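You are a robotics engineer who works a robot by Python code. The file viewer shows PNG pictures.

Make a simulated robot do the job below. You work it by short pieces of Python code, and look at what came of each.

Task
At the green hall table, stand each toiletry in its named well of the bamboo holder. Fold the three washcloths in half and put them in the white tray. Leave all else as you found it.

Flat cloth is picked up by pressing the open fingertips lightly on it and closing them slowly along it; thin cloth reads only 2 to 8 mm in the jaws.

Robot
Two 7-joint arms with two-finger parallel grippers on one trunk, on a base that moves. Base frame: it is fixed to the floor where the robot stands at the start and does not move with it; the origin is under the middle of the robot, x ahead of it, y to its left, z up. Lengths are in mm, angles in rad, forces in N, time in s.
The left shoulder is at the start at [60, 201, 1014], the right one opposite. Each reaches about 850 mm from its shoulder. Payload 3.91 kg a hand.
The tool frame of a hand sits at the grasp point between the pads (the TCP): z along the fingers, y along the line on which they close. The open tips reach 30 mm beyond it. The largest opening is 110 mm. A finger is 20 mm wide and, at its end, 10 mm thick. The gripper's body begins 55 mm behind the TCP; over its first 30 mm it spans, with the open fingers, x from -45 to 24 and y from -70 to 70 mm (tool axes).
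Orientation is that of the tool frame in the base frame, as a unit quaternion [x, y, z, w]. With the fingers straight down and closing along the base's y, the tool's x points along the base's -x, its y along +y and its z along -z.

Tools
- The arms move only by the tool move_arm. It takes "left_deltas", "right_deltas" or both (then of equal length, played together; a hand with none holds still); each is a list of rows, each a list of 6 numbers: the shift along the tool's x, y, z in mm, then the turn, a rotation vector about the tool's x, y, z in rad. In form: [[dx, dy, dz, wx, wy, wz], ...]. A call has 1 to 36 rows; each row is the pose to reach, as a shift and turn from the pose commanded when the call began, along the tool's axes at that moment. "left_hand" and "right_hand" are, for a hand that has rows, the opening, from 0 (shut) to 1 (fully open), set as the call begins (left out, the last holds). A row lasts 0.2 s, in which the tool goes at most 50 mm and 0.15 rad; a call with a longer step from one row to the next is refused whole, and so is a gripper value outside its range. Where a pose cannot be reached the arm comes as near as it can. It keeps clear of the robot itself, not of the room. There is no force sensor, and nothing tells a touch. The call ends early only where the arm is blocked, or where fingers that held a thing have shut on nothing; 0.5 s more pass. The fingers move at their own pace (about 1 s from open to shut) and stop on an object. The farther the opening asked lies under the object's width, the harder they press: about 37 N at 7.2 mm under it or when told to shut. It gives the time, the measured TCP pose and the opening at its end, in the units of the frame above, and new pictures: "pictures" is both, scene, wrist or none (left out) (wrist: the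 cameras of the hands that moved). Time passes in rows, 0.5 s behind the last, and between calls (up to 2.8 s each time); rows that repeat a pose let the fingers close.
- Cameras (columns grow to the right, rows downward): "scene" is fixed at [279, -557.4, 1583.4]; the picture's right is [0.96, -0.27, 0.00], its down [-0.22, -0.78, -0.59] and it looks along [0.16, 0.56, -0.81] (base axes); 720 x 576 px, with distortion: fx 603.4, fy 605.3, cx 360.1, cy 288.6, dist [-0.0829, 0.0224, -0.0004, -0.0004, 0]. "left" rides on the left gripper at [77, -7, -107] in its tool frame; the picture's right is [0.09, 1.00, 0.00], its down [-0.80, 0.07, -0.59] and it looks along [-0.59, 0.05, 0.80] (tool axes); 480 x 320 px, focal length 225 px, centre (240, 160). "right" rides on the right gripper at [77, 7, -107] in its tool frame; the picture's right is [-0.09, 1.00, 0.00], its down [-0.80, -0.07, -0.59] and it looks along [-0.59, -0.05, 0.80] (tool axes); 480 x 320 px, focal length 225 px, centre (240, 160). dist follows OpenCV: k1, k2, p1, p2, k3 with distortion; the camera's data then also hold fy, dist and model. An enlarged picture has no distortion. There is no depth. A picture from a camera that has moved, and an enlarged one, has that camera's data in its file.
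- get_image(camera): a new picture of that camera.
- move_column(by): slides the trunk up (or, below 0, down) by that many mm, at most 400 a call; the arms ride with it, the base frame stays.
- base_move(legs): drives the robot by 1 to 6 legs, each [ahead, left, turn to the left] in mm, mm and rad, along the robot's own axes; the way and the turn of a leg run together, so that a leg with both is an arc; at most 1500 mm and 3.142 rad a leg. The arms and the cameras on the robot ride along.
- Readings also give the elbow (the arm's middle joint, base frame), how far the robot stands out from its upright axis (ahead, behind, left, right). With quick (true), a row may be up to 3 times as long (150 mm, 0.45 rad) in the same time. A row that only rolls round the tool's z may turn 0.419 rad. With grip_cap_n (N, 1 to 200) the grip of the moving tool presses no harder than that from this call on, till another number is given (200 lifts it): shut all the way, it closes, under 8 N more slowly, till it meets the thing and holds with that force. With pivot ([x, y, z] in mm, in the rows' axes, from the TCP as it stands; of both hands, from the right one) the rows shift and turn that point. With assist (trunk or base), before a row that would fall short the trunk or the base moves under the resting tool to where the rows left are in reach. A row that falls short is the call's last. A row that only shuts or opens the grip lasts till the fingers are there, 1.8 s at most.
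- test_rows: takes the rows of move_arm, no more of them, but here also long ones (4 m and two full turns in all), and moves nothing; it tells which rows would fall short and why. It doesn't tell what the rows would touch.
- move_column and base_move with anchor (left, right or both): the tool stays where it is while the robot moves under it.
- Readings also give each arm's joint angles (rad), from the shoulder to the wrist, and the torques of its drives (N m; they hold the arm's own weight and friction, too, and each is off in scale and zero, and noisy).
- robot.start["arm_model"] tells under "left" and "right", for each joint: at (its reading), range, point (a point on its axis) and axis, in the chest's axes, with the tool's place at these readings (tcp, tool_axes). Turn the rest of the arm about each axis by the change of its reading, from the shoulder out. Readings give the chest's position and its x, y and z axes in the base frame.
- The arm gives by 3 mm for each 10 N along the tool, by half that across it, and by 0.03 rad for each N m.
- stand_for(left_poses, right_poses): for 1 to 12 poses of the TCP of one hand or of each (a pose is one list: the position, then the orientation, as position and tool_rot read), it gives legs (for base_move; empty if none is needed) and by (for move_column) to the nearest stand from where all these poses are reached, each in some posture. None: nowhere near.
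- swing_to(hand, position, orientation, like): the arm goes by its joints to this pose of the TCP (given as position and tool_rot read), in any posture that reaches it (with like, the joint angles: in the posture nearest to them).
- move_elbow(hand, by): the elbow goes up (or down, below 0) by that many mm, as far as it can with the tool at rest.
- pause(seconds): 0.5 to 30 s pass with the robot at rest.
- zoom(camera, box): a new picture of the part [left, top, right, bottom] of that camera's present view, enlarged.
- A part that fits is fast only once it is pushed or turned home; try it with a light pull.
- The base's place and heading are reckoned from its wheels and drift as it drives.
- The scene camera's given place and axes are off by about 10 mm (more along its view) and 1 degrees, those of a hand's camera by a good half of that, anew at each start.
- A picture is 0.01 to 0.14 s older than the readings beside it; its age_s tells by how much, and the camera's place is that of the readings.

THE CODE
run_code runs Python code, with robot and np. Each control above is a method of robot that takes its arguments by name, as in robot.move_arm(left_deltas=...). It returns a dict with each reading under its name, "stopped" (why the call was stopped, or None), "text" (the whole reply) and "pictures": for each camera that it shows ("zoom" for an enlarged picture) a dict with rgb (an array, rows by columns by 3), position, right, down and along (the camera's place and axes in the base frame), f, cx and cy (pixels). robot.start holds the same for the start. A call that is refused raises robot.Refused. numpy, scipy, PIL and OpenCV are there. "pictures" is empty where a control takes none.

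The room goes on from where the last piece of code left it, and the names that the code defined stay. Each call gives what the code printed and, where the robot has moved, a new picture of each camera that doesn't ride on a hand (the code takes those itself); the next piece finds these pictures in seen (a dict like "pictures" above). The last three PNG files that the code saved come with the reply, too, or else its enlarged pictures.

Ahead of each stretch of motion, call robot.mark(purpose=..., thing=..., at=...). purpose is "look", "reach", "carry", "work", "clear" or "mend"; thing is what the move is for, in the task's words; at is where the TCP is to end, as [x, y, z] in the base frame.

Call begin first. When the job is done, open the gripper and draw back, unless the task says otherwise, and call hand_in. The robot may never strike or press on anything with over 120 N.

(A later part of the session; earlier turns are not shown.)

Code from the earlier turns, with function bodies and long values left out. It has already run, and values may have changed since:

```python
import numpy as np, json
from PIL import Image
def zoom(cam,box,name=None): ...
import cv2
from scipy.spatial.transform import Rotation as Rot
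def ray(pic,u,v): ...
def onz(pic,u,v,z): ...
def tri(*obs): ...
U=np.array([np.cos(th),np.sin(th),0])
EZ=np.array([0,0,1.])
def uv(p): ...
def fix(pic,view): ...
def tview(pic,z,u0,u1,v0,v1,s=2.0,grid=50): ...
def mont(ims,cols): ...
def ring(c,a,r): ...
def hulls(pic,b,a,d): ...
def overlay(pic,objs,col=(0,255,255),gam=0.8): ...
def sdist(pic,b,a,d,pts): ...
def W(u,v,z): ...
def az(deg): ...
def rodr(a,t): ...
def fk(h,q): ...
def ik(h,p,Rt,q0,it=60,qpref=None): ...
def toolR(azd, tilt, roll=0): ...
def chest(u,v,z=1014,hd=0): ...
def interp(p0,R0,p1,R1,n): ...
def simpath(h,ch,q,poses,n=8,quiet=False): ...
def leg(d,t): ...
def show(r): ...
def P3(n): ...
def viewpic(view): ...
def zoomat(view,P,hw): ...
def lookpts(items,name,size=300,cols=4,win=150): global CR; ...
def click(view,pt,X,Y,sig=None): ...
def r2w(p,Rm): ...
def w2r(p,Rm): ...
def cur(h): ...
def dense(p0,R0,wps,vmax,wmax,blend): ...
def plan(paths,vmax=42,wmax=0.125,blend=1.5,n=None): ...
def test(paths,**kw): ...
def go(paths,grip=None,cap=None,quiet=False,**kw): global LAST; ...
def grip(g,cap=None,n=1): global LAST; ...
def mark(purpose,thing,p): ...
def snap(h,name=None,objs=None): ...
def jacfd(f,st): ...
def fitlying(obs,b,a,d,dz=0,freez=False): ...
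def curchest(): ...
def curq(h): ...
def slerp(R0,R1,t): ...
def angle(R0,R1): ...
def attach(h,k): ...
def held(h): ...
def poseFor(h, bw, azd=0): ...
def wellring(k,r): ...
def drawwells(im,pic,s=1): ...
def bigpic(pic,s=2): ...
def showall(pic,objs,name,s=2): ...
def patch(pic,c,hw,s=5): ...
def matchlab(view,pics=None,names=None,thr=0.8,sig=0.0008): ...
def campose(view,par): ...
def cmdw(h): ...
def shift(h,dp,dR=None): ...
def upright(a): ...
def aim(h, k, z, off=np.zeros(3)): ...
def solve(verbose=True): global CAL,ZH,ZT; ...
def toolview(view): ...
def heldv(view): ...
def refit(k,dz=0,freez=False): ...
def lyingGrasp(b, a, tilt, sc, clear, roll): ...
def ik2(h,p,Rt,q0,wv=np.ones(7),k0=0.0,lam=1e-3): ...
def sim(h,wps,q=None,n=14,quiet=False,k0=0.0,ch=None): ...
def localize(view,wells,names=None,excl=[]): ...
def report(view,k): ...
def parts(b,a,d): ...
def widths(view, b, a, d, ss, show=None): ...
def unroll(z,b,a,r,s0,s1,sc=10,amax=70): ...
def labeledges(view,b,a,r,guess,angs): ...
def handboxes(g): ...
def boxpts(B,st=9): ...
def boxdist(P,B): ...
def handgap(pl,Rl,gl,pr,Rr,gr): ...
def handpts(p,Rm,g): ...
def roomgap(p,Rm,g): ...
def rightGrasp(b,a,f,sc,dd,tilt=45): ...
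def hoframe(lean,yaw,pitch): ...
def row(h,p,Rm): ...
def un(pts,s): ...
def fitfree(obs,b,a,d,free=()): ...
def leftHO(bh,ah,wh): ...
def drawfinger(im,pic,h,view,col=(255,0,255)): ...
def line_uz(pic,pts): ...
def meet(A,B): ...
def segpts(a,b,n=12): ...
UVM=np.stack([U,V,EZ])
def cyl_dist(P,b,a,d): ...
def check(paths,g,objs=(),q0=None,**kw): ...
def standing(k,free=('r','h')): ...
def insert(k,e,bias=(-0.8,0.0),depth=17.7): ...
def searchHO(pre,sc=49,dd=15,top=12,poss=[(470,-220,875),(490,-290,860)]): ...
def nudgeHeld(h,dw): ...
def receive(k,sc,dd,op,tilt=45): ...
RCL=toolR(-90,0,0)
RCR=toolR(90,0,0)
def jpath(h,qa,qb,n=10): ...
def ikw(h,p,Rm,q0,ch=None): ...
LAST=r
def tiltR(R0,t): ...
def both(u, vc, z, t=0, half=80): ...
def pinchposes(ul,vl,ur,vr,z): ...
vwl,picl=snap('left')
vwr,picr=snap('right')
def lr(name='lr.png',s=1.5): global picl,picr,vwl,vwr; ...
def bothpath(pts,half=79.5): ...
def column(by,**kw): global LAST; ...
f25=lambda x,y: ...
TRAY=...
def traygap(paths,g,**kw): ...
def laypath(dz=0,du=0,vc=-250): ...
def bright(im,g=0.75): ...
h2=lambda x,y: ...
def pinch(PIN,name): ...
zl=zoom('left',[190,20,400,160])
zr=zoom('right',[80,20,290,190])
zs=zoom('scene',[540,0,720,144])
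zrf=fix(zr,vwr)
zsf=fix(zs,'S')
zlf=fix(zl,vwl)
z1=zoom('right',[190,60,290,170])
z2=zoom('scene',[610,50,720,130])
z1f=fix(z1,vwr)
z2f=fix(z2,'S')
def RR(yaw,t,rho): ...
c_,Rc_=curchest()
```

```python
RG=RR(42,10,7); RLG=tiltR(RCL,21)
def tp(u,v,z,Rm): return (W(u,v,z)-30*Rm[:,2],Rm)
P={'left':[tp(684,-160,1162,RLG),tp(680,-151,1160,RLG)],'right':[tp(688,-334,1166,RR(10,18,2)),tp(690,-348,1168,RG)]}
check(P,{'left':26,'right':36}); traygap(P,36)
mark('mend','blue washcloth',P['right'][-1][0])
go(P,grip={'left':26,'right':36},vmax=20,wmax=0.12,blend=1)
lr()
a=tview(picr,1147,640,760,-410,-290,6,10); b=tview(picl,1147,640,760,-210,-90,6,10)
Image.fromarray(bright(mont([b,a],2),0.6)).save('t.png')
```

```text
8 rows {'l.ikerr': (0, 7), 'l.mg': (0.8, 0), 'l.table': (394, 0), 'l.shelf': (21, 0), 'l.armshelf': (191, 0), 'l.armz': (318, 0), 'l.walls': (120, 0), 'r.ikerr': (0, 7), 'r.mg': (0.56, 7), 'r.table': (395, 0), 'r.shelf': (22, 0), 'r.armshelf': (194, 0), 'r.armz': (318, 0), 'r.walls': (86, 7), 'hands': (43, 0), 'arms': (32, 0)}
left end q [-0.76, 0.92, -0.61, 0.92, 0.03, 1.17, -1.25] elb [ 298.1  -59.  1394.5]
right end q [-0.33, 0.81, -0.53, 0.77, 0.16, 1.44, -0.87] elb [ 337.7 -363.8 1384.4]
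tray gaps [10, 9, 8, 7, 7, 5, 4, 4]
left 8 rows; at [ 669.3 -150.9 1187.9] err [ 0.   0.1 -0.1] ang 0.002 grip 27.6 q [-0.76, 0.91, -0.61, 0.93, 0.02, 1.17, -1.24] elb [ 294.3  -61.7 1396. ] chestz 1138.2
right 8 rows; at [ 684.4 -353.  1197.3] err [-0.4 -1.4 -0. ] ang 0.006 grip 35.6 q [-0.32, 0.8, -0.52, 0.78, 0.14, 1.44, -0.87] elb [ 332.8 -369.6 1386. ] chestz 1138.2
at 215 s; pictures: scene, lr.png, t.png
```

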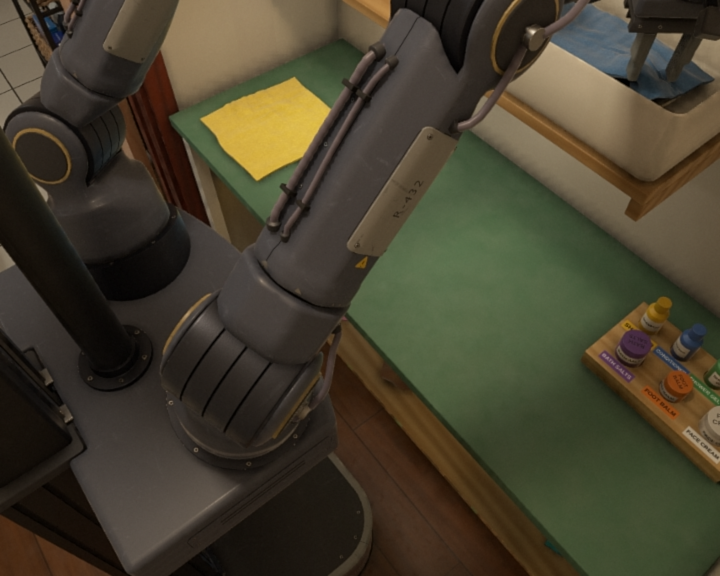

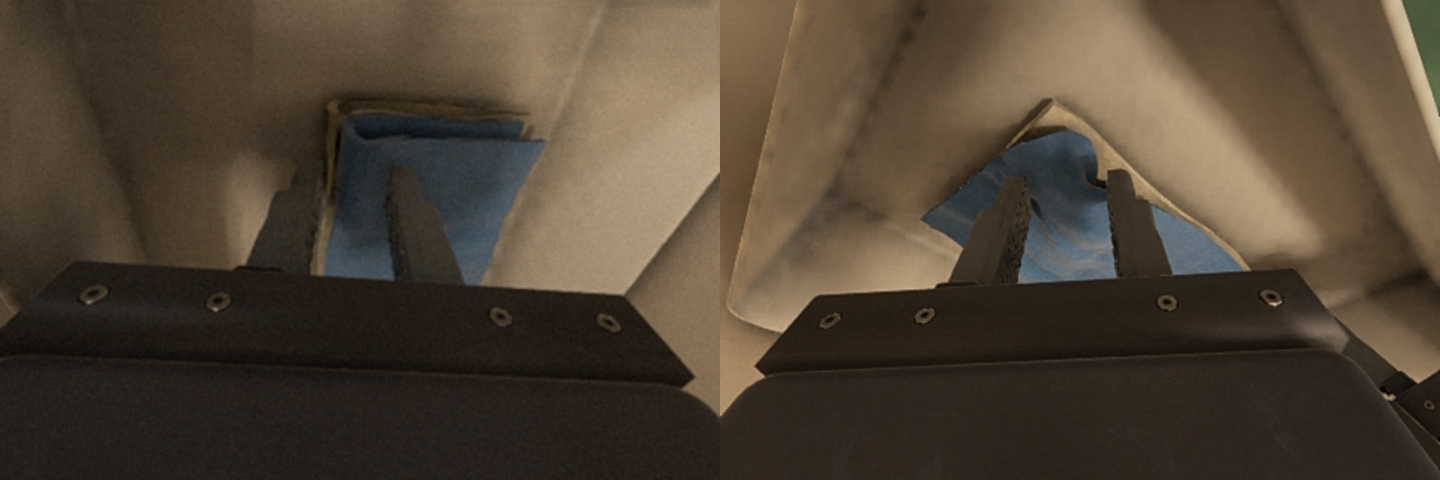

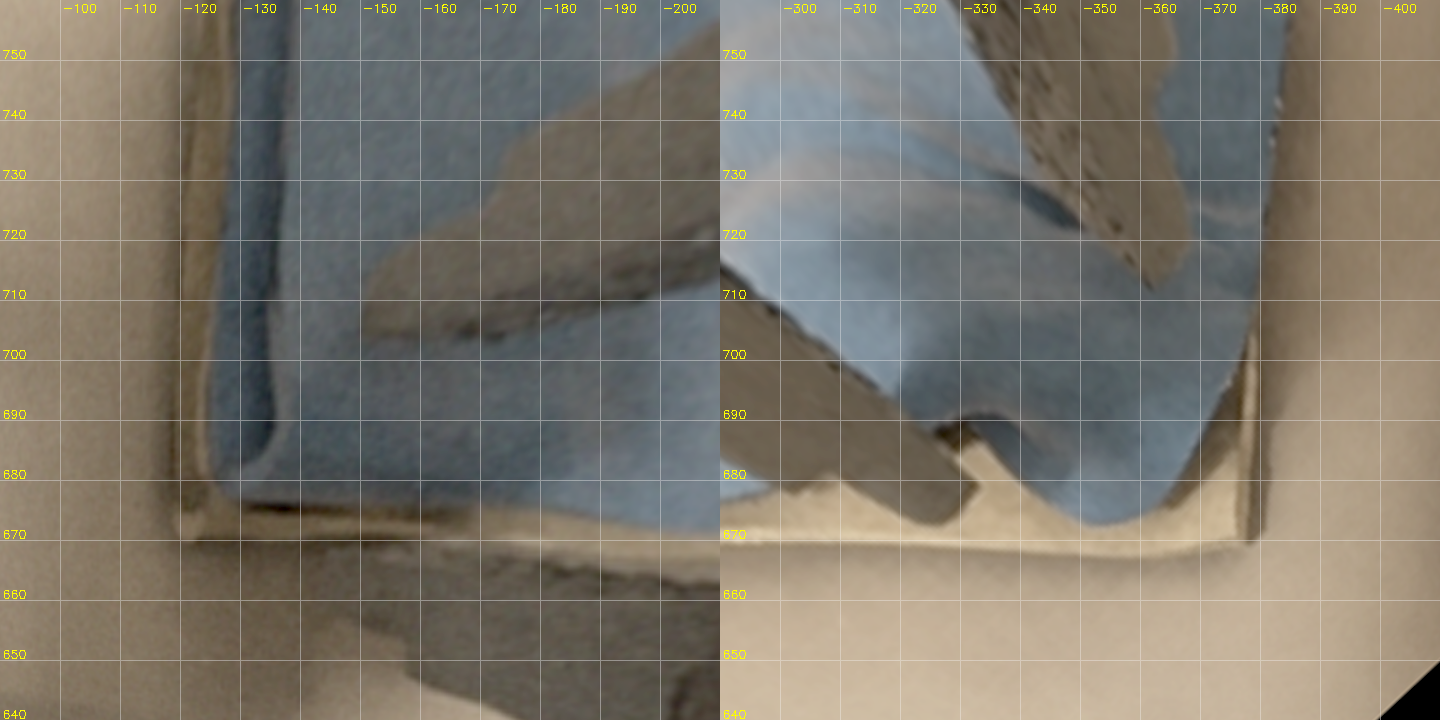

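```python
z3=zoom('right',[150,55,300,155]); z3f=fix(z3,vwr); z4=zoom('scene',[580,20,720,132]); z4f=fix(z4,'S')
z5=zoom('left',[200,55,320,135]); z5f=fix(z5,vwl)
Image.fromarray(cv2.resize(bright(z3['rgb'],0.55),None,fx=2,fy=2,interpolation=cv2.INTER_CUBIC)).save('z1.png'); Image.fromarray(bright(z4['rgb'],0.55)).save('z2.png'); Image.fromarray(cv2.resize(bright(z5['rgb'],0.55),None,fx=2,fy=2,interpolation=cv2.INTER_CUBIC)).save('z3.png')
```

```text
at 215 s; pictures: z1.png, z2.png, z3.png
```

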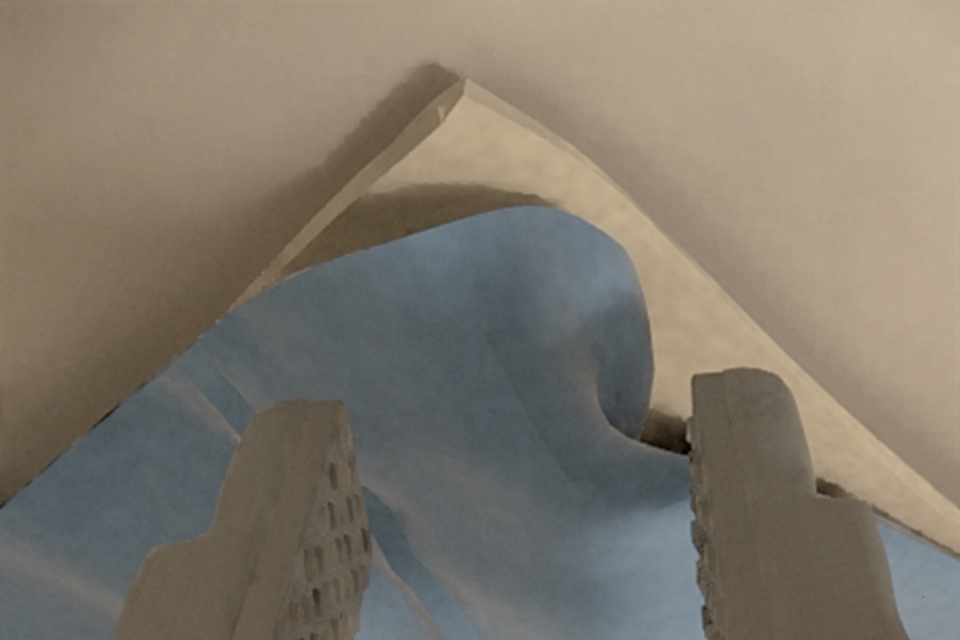

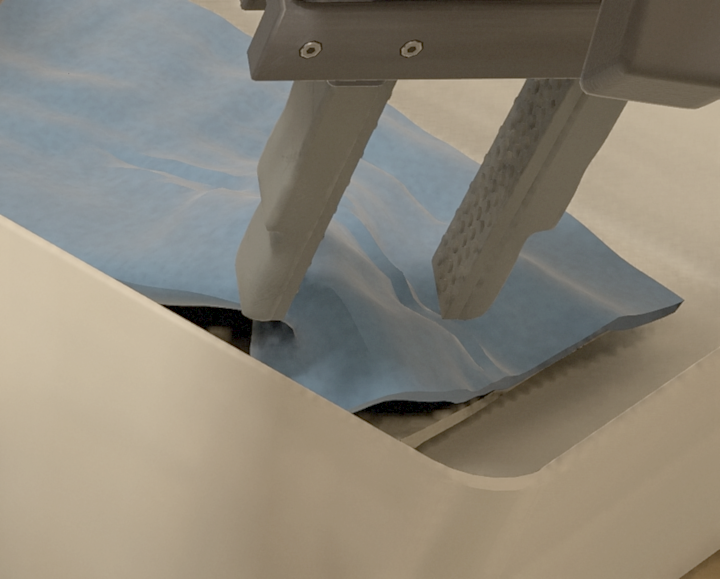

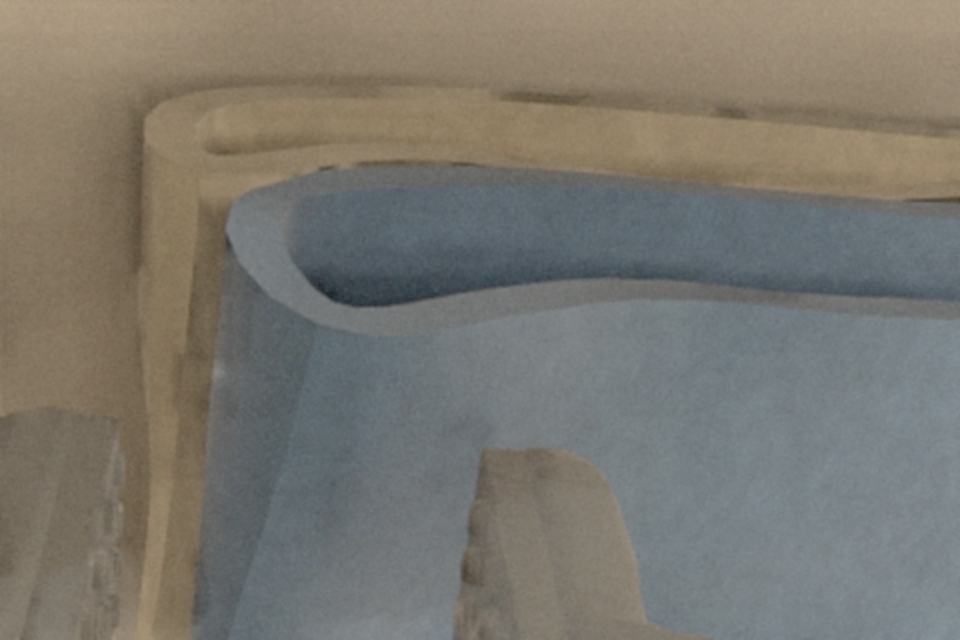

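```python
for n,obs in (('cream end',((zrf,375,73),(z3f,465/2,80/2))),('cream notch',((zrf,361,74),(z3f,441/2,112/2))),('blue tip',((zrf,369,145),(z3f,590/2,222/2))),
              ('corner',((zrf,87,37),(z4f,683,301))),('cusp',((z3f,598/2,385/2),(z4f,293,332))),
              ('L cream',((zlf,40,45),(z5f,147/2,125/2))),('L blue front',((zlf,63,74),(z5f,228/2,225/2))),('L blue top',((zlf,112,107),(z5f,370/2,333/2)))):
    p,e=tri(*obs); print(n,uv(p),e)
print([uv(onz(z3f,x/2,y/2,z)).round(0).tolist() for (x,y,z) in ((230,315,1148),(380,248,1150),(520,207,1145),(600,228,1140),(645,300,1137),(648,420,1136))])
```

```text
cream end [ 675.7 -372.4 1132.8] [0.3, 0.3]
cream notch [ 681.3 -371.6 1131. ] [0.2, 0.2]
blue tip [ 675.6 -352.  1141.4] [1.6, 1.6]
corner [ 786.9 -387.6 1145.1] [0.7, 0.7]
cusp [ 683.  -342.4 1156.4] [2.3, 2.3]
L cream [ 676.2 -126.3 1129.2] [0.2, 0.2]
L blue front [ 677.9 -129.8 1145.3] [0.1, 0.1]
L blue top [ 685.9 -134.2 1158.2] [0.1, 0.1]
[[710.0, -379.0, 1148.0], [690.0, -372.0, 1150.0], [677.0, -362.0, 1145.0], [676.0, -352.0, 1140.0], [680.0, -340.0, 1137.0], [694.0, -326.0, 1136.0]]
at 215 s; pictures: none, as the robot has not moved
```

```python
RG=RR(45,10,6); RLG=tiltR(RCL,15)
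P={'left':[tp(681,-152,1153,RLG),tp(682,-152,1143,RLG)],'right':[tp(686,-353,1160,RG),tp(686,-353,1142,RG)]}
check(P,{'left':26,'right':38}); traygap(P,38)
mark('mend','blue washcloth',P['right'][-1][0])
go(P,grip={'left':27,'right':39},vmax=12,wmax=0.06,blend=1)
lr('lr0.png')
grip({'left':0,'right':0},cap=7.5)
lr()
z3=zoom('right',[150,55,300,155]); z4=zoom('scene',[580,20,720,132]); z5=zoom('left',[180,55,330,155])
Image.fromarray(bright(mont([bigpic(z5,1.5)['rgb'],bigpic(z3,1.5)['rgb']],2),0.55)).save('z1.png'); Image.fromarray(bright(z4['rgb'],0.55)).save('z2.png')
```

```text
3 rows {'l.ikerr': (0, 2), 'l.mg': (0.7, 2), 'l.table': (387, 2), 'l.shelf': (14, 2), 'l.armshelf': (189, 2), 'l.armz': (318, 0), 'l.walls': (117, 2), 'r.ikerr': (0, 2), 'r.mg': (0.58, 0), 'r.table': (389, 2), 'r.shelf': (16, 2), 'r.armshelf': (191, 2), 'r.armz': (318, 0), 'r.walls': (88, 0), 'hands': (77, 0), 'arms': (94, 0)}
left end q [-0.68, 0.99, -0.57, 0.79, 0.06, 1.31, -1.26] elb [ 322.7  -60.8 1372.9]
right end q [-0.34, 0.79, -0.53, 0.88, 0.13, 1.35, -0.83] elb [ 333.9 -364.8 1388. ]
tray gaps [6, 9, 10]
left 4 rows; at [ 673.9 -152.  1172.4] err [-0.4 -0.   0.4] ang 0.002 grip 27.6 q [-0.69, 0.98, -0.57, 0.8, 0.06, 1.31, -1.26] elb [ 318.6  -62.9 1375. ] chestz 1138.2
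right 4 rows; at [ 679.7 -357.2 1171.4] err [-1.1 -1.1  0. ] ang 0.004 grip 38.8 q [-0.34, 0.78, -0.53, 0.9, 0.13, 1.34, -0.83] elb [ 327.8 -368.6 1391. ] chestz 1138.2
left grip 6.0 at [ 674.  -151.9 1172.8] stopped None
right grip 10.8 at [ 680.4 -356.5 1171.9] stopped None
at 219 s; pictures: scene, lr.png, z1.png, z2.png
```

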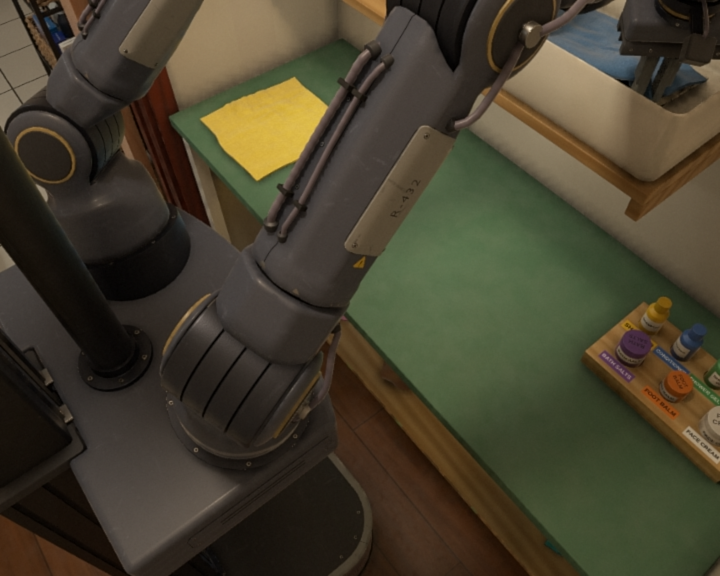

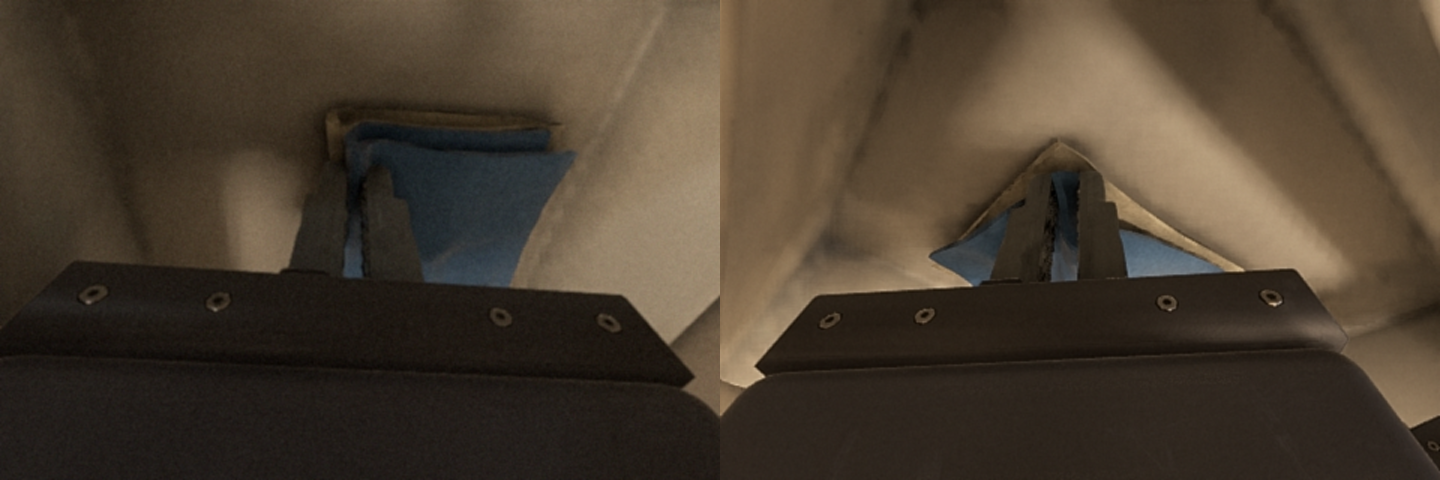

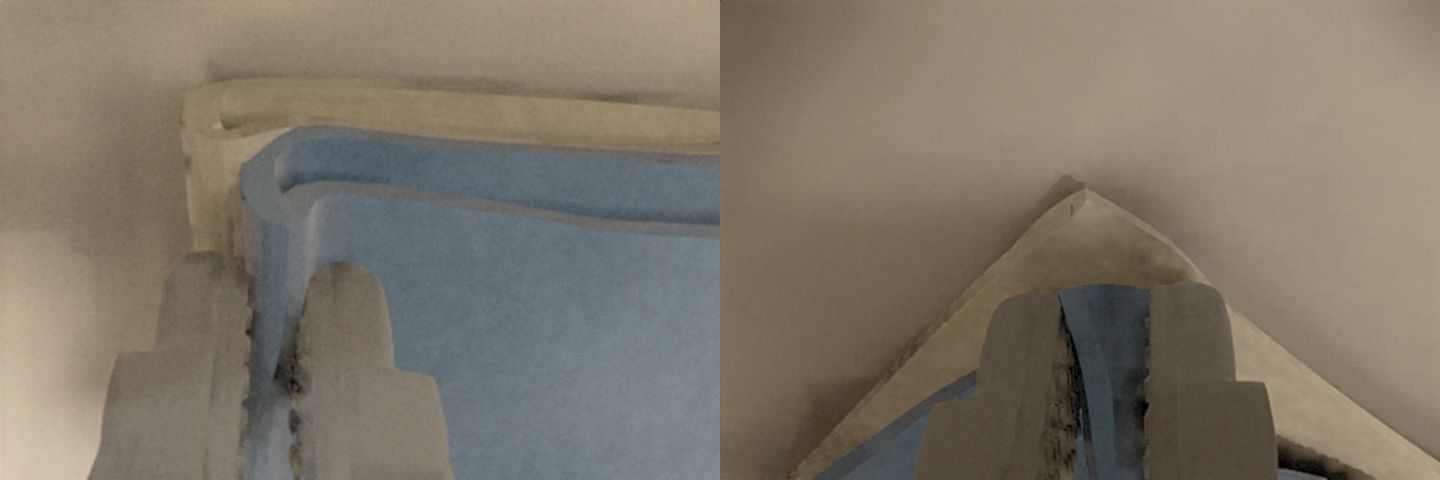

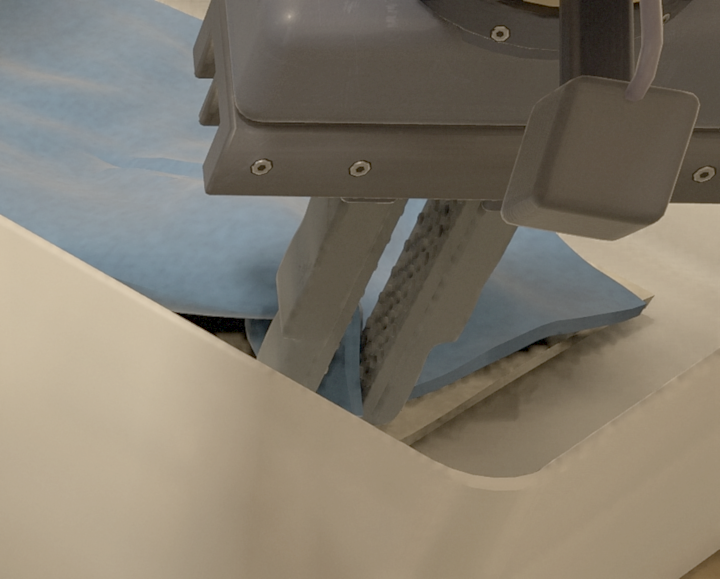

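```python
HB=107.0; VB=-255.5
def bp(pts): return bothpath([(u,VB,z,t)+tuple(k) for (u,z,t,*k) in pts],half=HB)
P=bp([(715,1180,24,0.5),(755,1222,35,0.6),(778,1262,42,0.6),(775,1292,42,0.6)])
P['left'].insert(0,tp(688,-151,1155,tiltR(RCL,16))+(0.3,)); P['right'].insert(0,tp(691,-356,1155,RR(30,13,4))+(1.0,))
check(P,{'left':6,'right':8}); traygap(P,8)
rows,ends,poses=plan(P)
for i in range(len(poses['left'])):
    a,b=[r2w(*poses[h][i]) for h in('left','right')]; ta,tb=a[0]+22*a[1][:,2],b[0]+22*b[1][:,2]
    print(i,uv(ta),uv(tb),'%.0f'%np.linalg.norm(ta-tb))
```

```text
19 rows {'l.ikerr': (0, 18), 'l.mg': (0.31, 18), 'l.table': (391, 0), 'l.shelf': (18, 0), 'l.armshelf': (190, 0), 'l.armz': (318, 0), 'l.walls': (49, 15), 'r.ikerr': (0, 18), 'r.mg': (0.66, 0), 'r.table': (391, 0), 'r.shelf': (18, 0), 'r.armshelf': (193, 0), 'r.armz': (318, 0), 'r.walls': (49, 17), 'hands': (76, 1), 'arms': (84, 17)}
left end q [-0.63, 1.05, -0.63, 0.35, -0.0, 1.23, -1.26] elb [ 339.7  -59.7 1356. ]
right end q [-0.37, 0.71, -0.44, 0.72, -0.1, 1.03, -1.54] elb [ 311.6 -371.5 1406.3]
tray gaps [10, 12, 16, 20, 22, 24, 25, 27, 29, 31, 34, 37, 44, 53, 58, 54, 63, 79, 86]
0 [ 680.5 -151.9 1151.9] [ 685.3 -354.2 1151.7] 202
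1 [ 682.2 -151.6 1155.4] [ 687.1 -355.3 1156.9] 204
2 [ 685.6 -151.1 1160.8] [ 689.2 -356.4 1162. ] 205
3 [ 690.5 -150.6 1166.8] [ 691.4 -357.2 1165.2] 207
4 [ 696.5 -150.  1172.7] [ 693.7 -357.9 1167.7] 208
5 [ 702.7 -149.4 1178.6] [ 696.1 -358.6 1170.2] 210
6 [ 709.2 -148.9 1185. ] [ 698.4 -359.3 1172.8] 211
7 [ 716.3 -148.6 1192.2] [ 700.8 -359.9 1175.3] 213
8 [ 724.1 -148.5 1200.4] [ 703.2 -360.5 1177.9] 214
9 [ 732.2 -148.5 1208.9] [ 705.5 -361.1 1180.5] 216
10 [ 740.2 -148.5 1217.5] [ 707.9 -361.7 1183.1] 218
11 [ 748.  -148.5 1227. ] [ 710.4 -362.2 1185.8] 221
12 [ 755.4 -148.5 1237.8] [ 717.8 -362.5 1193.7] 222
13 [ 762.6 -148.5 1250. ] [ 731.8 -362.5 1208.5] 220
14 [ 768.2 -148.5 1262.7] [ 746.1 -362.5 1224.6] 218
15 [ 770.9 -148.5 1275.7] [ 759.5 -362.5 1244.7] 217
16 [ 770.7 -148.5 1287.8] [ 769.6 -362.5 1267.6] 215
17 [ 769.9 -148.5 1295.3] [ 770.5 -362.5 1289.6] 214
18 [ 769.6 -148.5 1297.9] [ 769.6 -362.5 1297.9] 214
at 219 s; pictures: none, as the robot has not moved
```

```python
def sync(P,vmax=42,wmax=0.125):
    out={h:[] for h in P}; prev={h:cmdw(h) for h in P}
    for i in range(len(P['left'])):
        T={}
        for h in P:
            w=P[h][i]; ang=np.linalg.norm(Rot.from_matrix(prev[h][1].T@w[1]).as_rotvec())
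            T[h]=max(np.linalg.norm(w[0]-prev[h][0])/vmax,ang/wmax,1e-4); prev[h]=w[:2]
        Tm=max(T[h]/(P[h][i][2] if len(P[h][i])>2 else 1) for h in P); Tm=np.ceil(Tm/0.05)*0.05-1e-6
        for h in P: out[h].append((P[h][i][0],P[h][i][1],T[h]/Tm))
    return out
def seps(P,**kw):
    rows,ends,poses=plan(P,**kw); o=[]
    for i in range(len(poses['left'])):
        a,b=[r2w(*poses[h][i]) for h in('left','right')]; o.append(round(np.linalg.norm(a[0]+22*a[1][:,2]-b[0]-22*b[1][:,2])))
    print('seps',o)
P=bp([(715,1183,24,1.0),(752,1222,35,0.6),(772,1262,43,0.6),(765,1292,44,0.6)])
P['left'].insert(0,tp(688,-151,1157,tiltR(RCL,16))); P['right'].insert(0,tp(691,-357,1157,RR(26,13,4)))
P=sync(P); check(P,{'left':6,'right':8}); traygap(P,8); seps(P)
mark('mend','blue washcloth',P['right'][-1][0])
go(P,cap=16)
lr()
z3=zoom('right',[130,20,370,180]); z4=zoom('scene',[540,0,720,144]); z5=zoom('left',[110,20,350,180])
Image.fromarray(bright(mont([bigpic(z5,1.5)['rgb'],bigpic(z3,1.5)['rgb']],2),0.55)).save('z1.png'); Image.fromarray(bright(z4['rgb'],0.55)).save('z2.png')
```

```text
15 rows {'l.ikerr': (0, 14), 'l.mg': (0.53, 14), 'l.table': (391, 0), 'l.shelf': (18, 0), 'l.armshelf': (190, 0), 'l.armz': (318, 0), 'l.walls': (56, 12), 'r.ikerr': (0, 14), 'r.mg': (0.66, 0), 'r.table': (391, 0), 'r.shelf': (18, 0), 'r.armshelf': (193, 0), 'r.armz': (318, 0), 'r.walls': (56, 12), 'hands': (77, 0), 'arms': (84, 7)}
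left end q [-0.71, 0.96, -0.66, 0.56, -0.03, 1.09, -1.25] elb [ 313.2  -59.9 1381.8]
right end q [-0.41, 0.65, -0.45, 0.86, -0.12, 0.94, -1.52] elb [ 292.8 -375.1 1419.6]
tray gaps [10, 12, 16, 19, 23, 28, 33, 40, 50, 55, 60, 59, 69, 82, 87]
seps [202, 204, 205, 207, 209, 211, 212, 214, 214, 214, 214, 214, 214, 214, 214]
left 15 rows; at [ 744.3 -148.3 1313.3] err [ 0.2  0.2 -0.3] ang 0.005 grip 5.2 q [-0.71, 0.95, -0.63, 0.57, -0.06, 1.09, -1.24] elb [ 310.3  -59.6 1384. ] chestz 1138.0
right 15 rows; at [ 744.1 -363.5 1313.4] err [-0.  -1.  -0.2] ang 0.006 grip 5.6 q [-0.42, 0.64, -0.46, 0.86, -0.11, 0.94, -1.53] elb [ 288.2 -378.5 1421. ] chestz 1138.0
at 223 s; pictures: scene, lr.png, z1.png, z2.png
```

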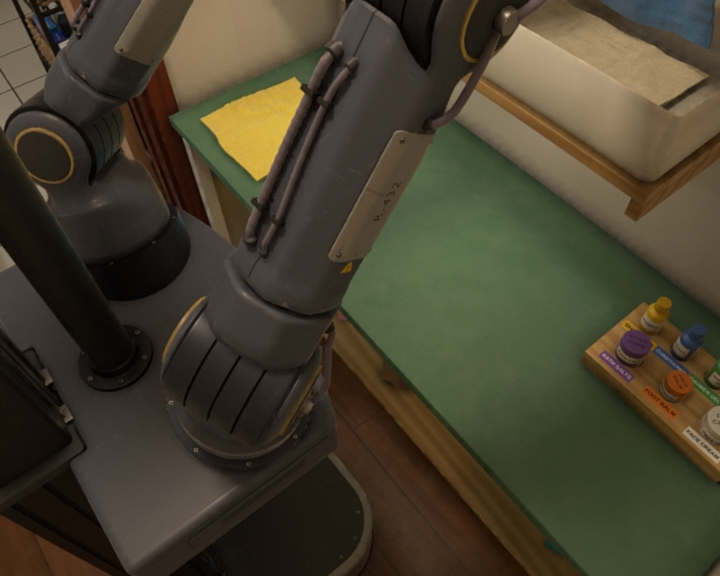

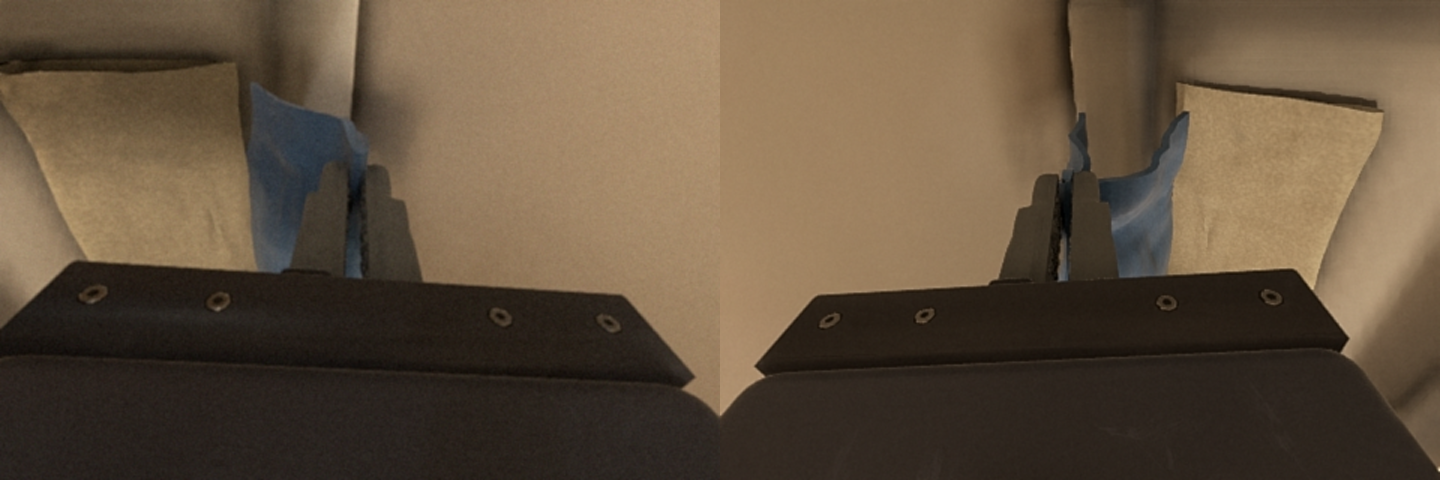

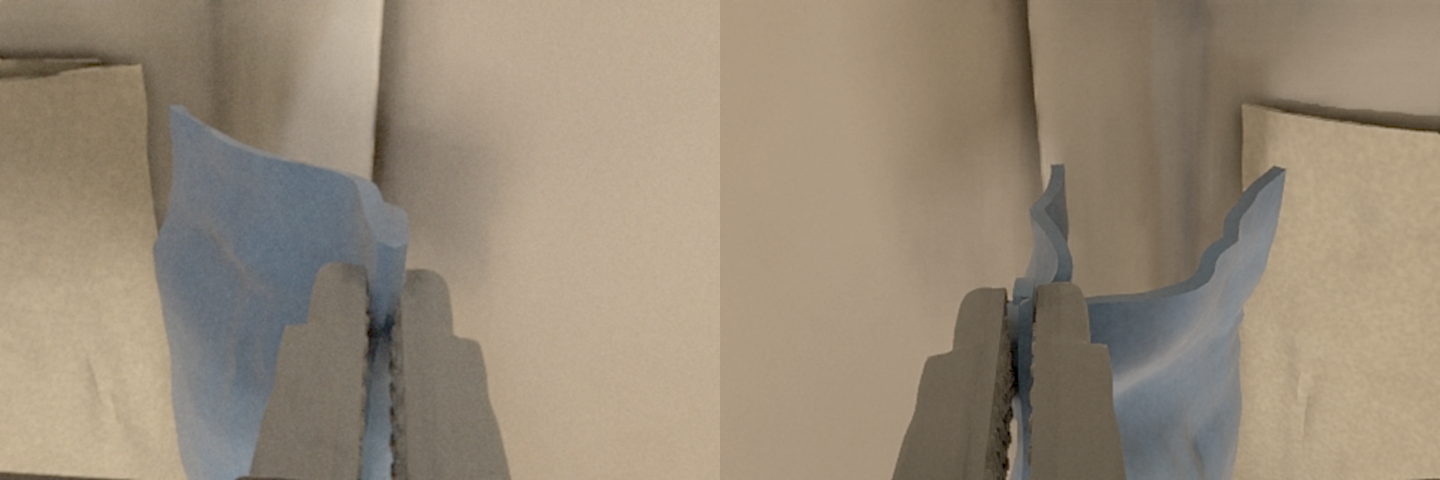

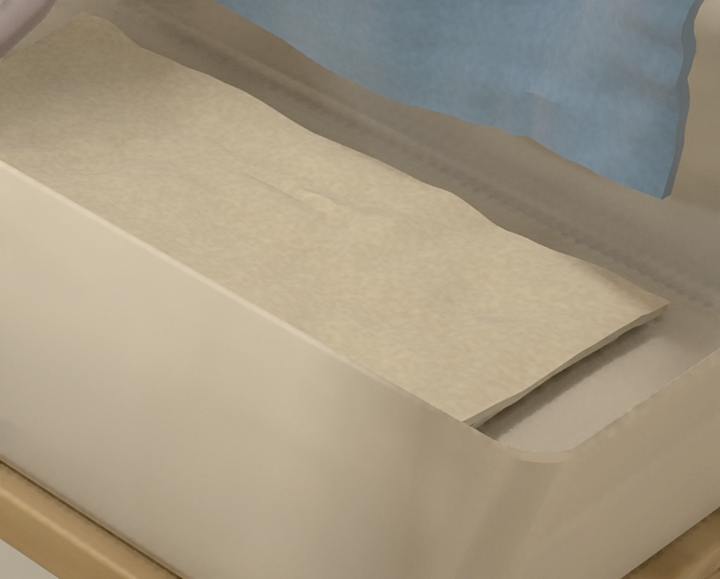

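```python
z3f=fix(z3,vwr); z4f=fix(z4,'S'); z5f=fix(z5,vwl)
p,e=tri((z3f,(1279-720)/1.5,170/1.5),(z4f,667,197)); print('front R corner',uv(p),e)
p,e=tri((z3f,(1244-720)/1.5,105/1.5),(z4f,669,302)); print('cream R corner',uv(p),e)
def ondist(pic,x,y,c,L):
    o,d=ray(pic,x,y); b=d@(o-c); disc=b*b-((o-c)@(o-c)-L*L); return o+d*(-b+np.sqrt(disc))
tR=cur('right')[0]+30*cur('right')[1][:,2]; tL=cur('left')[0]+30*cur('left')[1][:,2]; print(uv(tR),uv(tL))
for L in (85,95,105,115):
    print(L,'back R',uv(ondist(z3f,(1058-720)/1.5,165/1.5,tR,L)),'front R',uv(ondist(z3f,(1279-720)/1.5,170/1.5,tR,L)),'front L',uv(ondist(z5f,175/1.5,106/1.5,tL,L+5)))
print('cream',uv(onz(z5f,141/1.5,65/1.5,1134)),uv(onz(z3f,(1244-720)/1.5,105/1.5,1134)))
```

```text
front R corner [ 755.3 -374.6 1194.7] [0.7, 0.7]
cream R corner [ 801.4 -376.  1137.6] [0.1, 0.1]
[ 764.9 -363.4 1291.8] [ 765.1 -148.4 1291.7]
85 back R [ 816.4 -374.4 1225.1] front R [ 747.5 -379.2 1210.1] front L [ 768.4 -125.8 1204.6]
95 back R [ 823.7 -371.4 1217.6] front R [ 753.5 -375.1 1198.2] front L [ 774.2 -128.5 1194.1]
105 back R [ 830.9 -368.4 1210.3] front R [ 759.  -371.3 1187.2] front L [ 779.7 -131.1 1184. ]
115 back R [ 838.  -365.5 1203.1] front R [ 764.2 -367.7 1176.9] front L [ 785.1 -133.6 1174.3]
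cream [ 795.6 -129.3 1134. ] [ 803.5 -374.9 1134. ]
at 223 s; pictures: none, as the robot has not moved
```

```python
z6=zoom('right',[190,40,330,150]); z7=zoom('scene',[660,0,720,48]); z8=zoom('left',[150,30,290,150])
Image.fromarray(cv2.resize(bright(z6['rgb'],0.7),None,fx=2,fy=2,interpolation=cv2.INTER_CUBIC)).save('z1.png'); Image.fromarray(bright(z7['rgb'],0.6)).save('z2.png'); Image.fromarray(cv2.resize(bright(z8['rgb'],0.6),None,fx=2,fy=2,interpolation=cv2.INTER_CUBIC)).save('z3.png')
```

```text
at 224 s; pictures: z1.png, z2.png, z3.png
```

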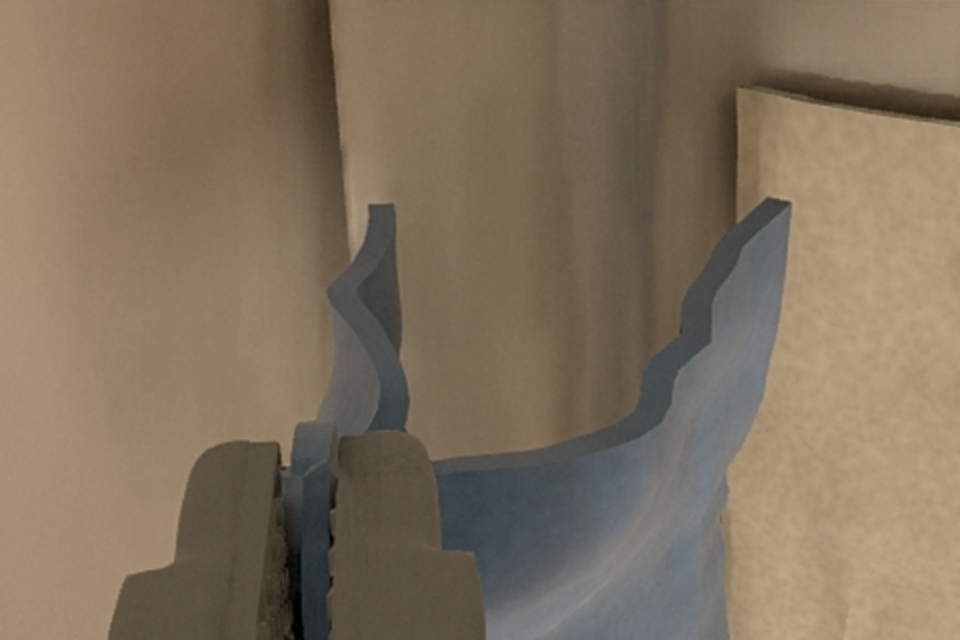

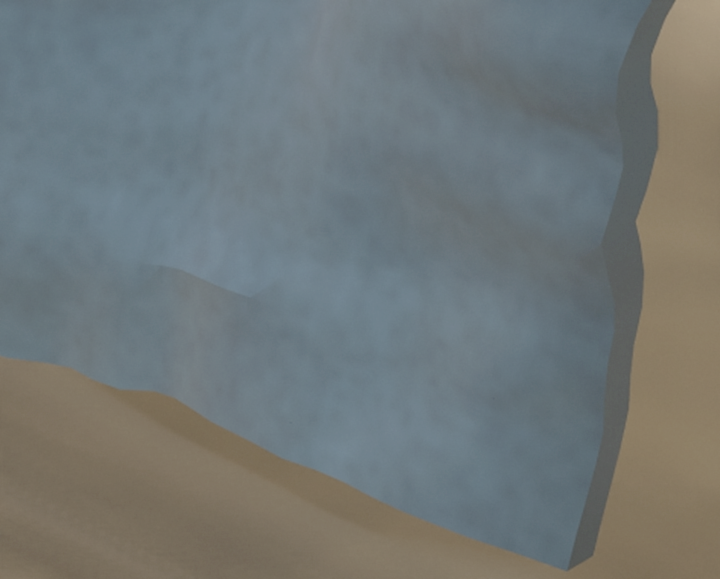

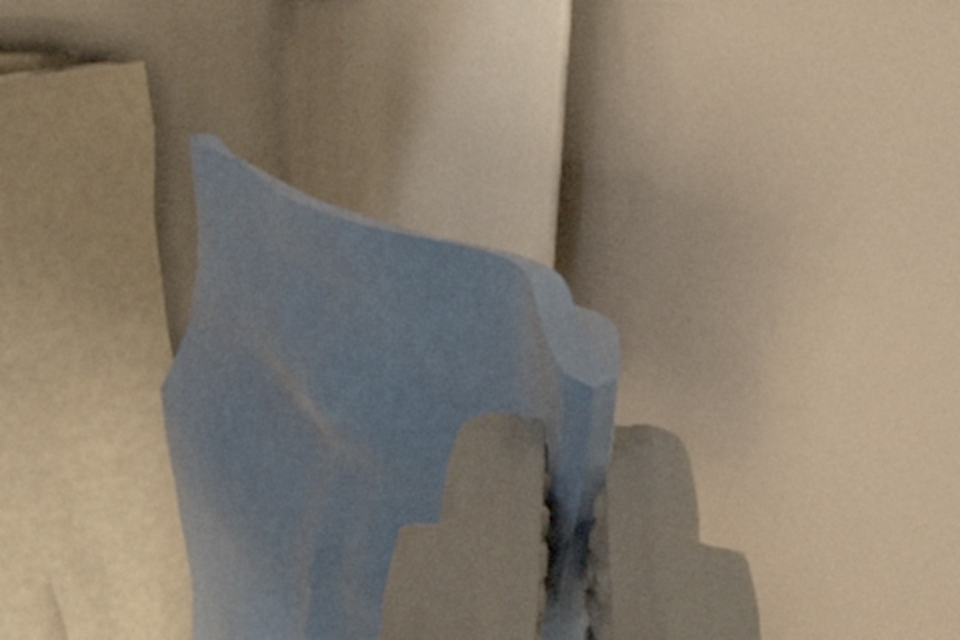

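```python
P=bp([(764,1268,41,0.6),(785,1243,38,0.5),(786,1232,37,0.4),(764,1210,34,0.45),(726,1178,26,0.5),(682,1150,16,0.45)])
P=sync(P); check(P,{'left':6,'right':6}); traygap(P,6); seps(P)
mark('mend','blue washcloth',P['right'][-1][0])
go(P)
lr()
z3=zoom('right',[60,40,300,200]); z4=zoom('scene',[540,0,720,144]); z5=zoom('left',[180,40,420,200])
Image.fromarray(bright(mont([bigpic(z5,1.5)['rgb'],bigpic(z3,1.5)['rgb']],2),0.55)).save('z1.png'); Image.fromarray(bright(z4['rgb'],0.55)).save('z2.png')
```

```text
12 rows {'l.ikerr': (0, 11), 'l.mg': (0.34, 3), 'l.table': (396, 11), 'l.shelf': (23, 11), 'l.armshelf': (195, 11), 'l.armz': (318, 0), 'l.walls': (41, 3), 'r.ikerr': (0, 11), 'r.mg': (0.71, 3), 'r.table': (396, 11), 'r.shelf': (23, 11), 'r.armshelf': (195, 11), 'r.armz': (318, 11), 'r.walls': (41, 3), 'hands': (98, 9), 'arms': (84, 0)}
left end q [-0.68, 0.97, -0.55, 0.8, 0.03, 1.3, -1.26] elb [ 319.6  -55.2 1378.1]
right end q [-0.38, 0.69, -0.45, 1.04, -0.08, 1.18, -1.53] elb [ 307.3 -373.9 1409.4]
tray gaps [82, 69, 50, 36, 39, 52, 49, 45, 34, 23, 13, 10]
seps [214, 214, 214, 214, 214, 214, 214, 214, 214, 214, 214, 214]
left 12 rows; at [ 673.8 -148.4 1178.5] err [ 0.1  0.1 -0.3] ang 0.003 grip 5.2 q [-0.7, 0.97, -0.57, 0.81, 0.05, 1.3, -1.27] elb [ 315.3  -60.5 1379. ] chestz 1138.1
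right 12 rows; at [ 674.  -363.1 1179. ] err [ 0.3 -0.6  0.2] ang 0.006 grip 5.6 q [-0.39, 0.69, -0.47, 1.05, -0.06, 1.18, -1.55] elb [ 302.7 -374.7 1411. ] chestz 1138.1
at 227 s; pictures: scene, lr.png, z1.png, z2.png
```

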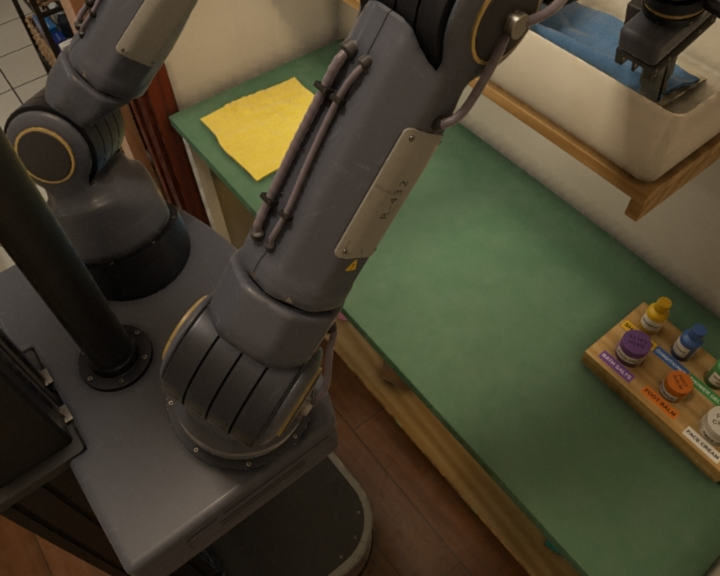

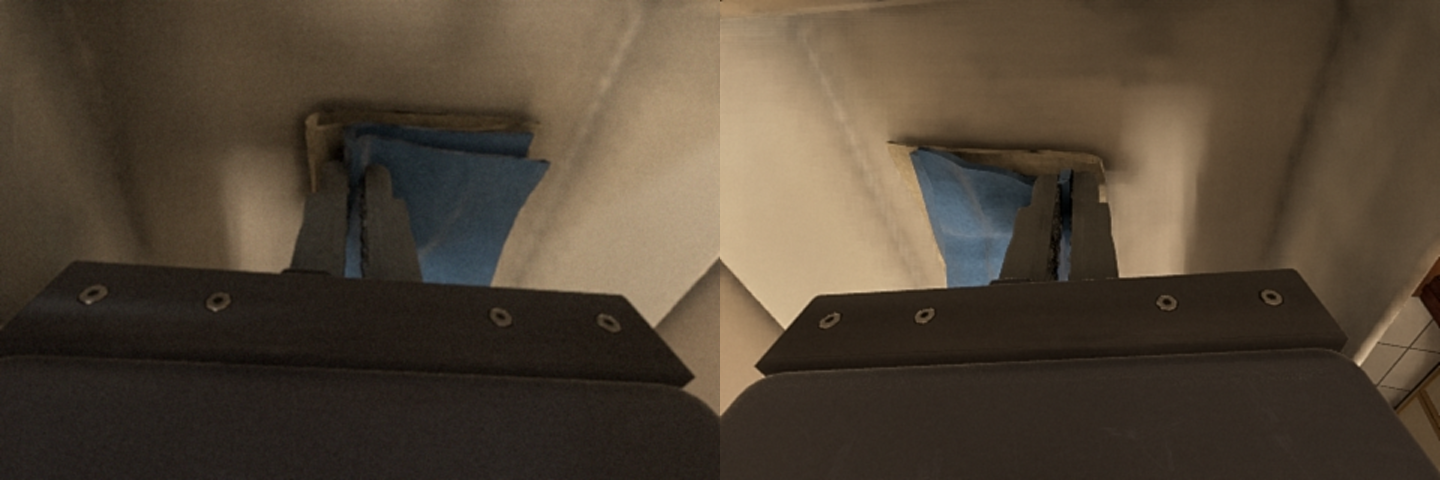

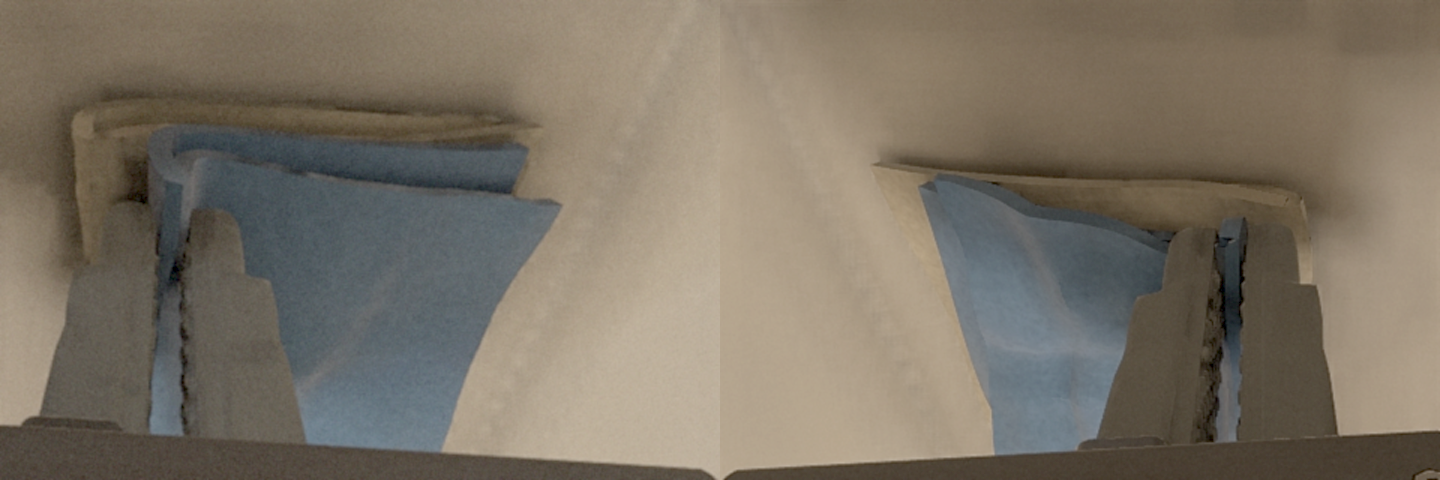

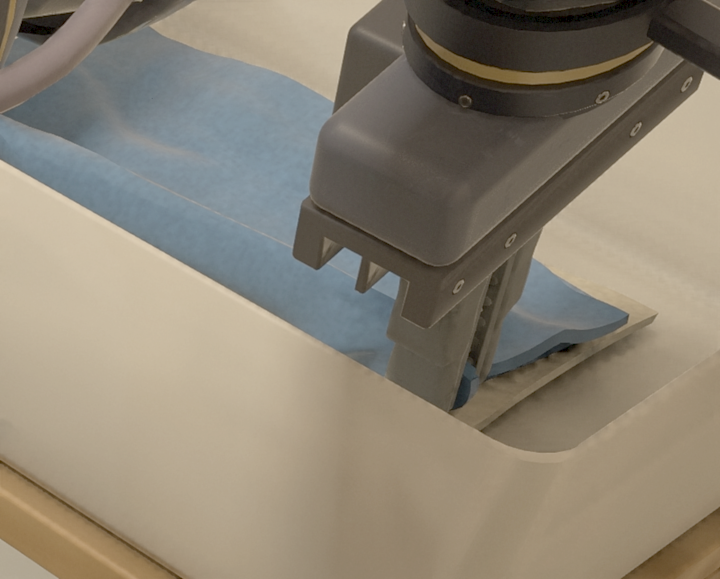

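```python
mark('clear','blue washcloth',cur('right')[0])
grip({'left':36,'right':36})
lr()
z3=zoom('right',[90,60,280,187]); z4=zoom('scene',[590,20,720,124]); z5=zoom('left',[190,50,380,177])
Image.fromarray(bright(mont([bigpic(z5,1.5)['rgb'],bigpic(z3,1.5)['rgb']],2),0.55)).save('z1.png'); Image.fromarray(bright(z4['rgb'],0.55)).save('z2.png')
```

```text
left grip 36.2 at [ 673.6 -148.2 1179.1] stopped None
right grip 35.6 at [ 673.  -363.4 1179.1] stopped None
at 228 s; pictures: scene, lr.png, z1.png, z2.png
```

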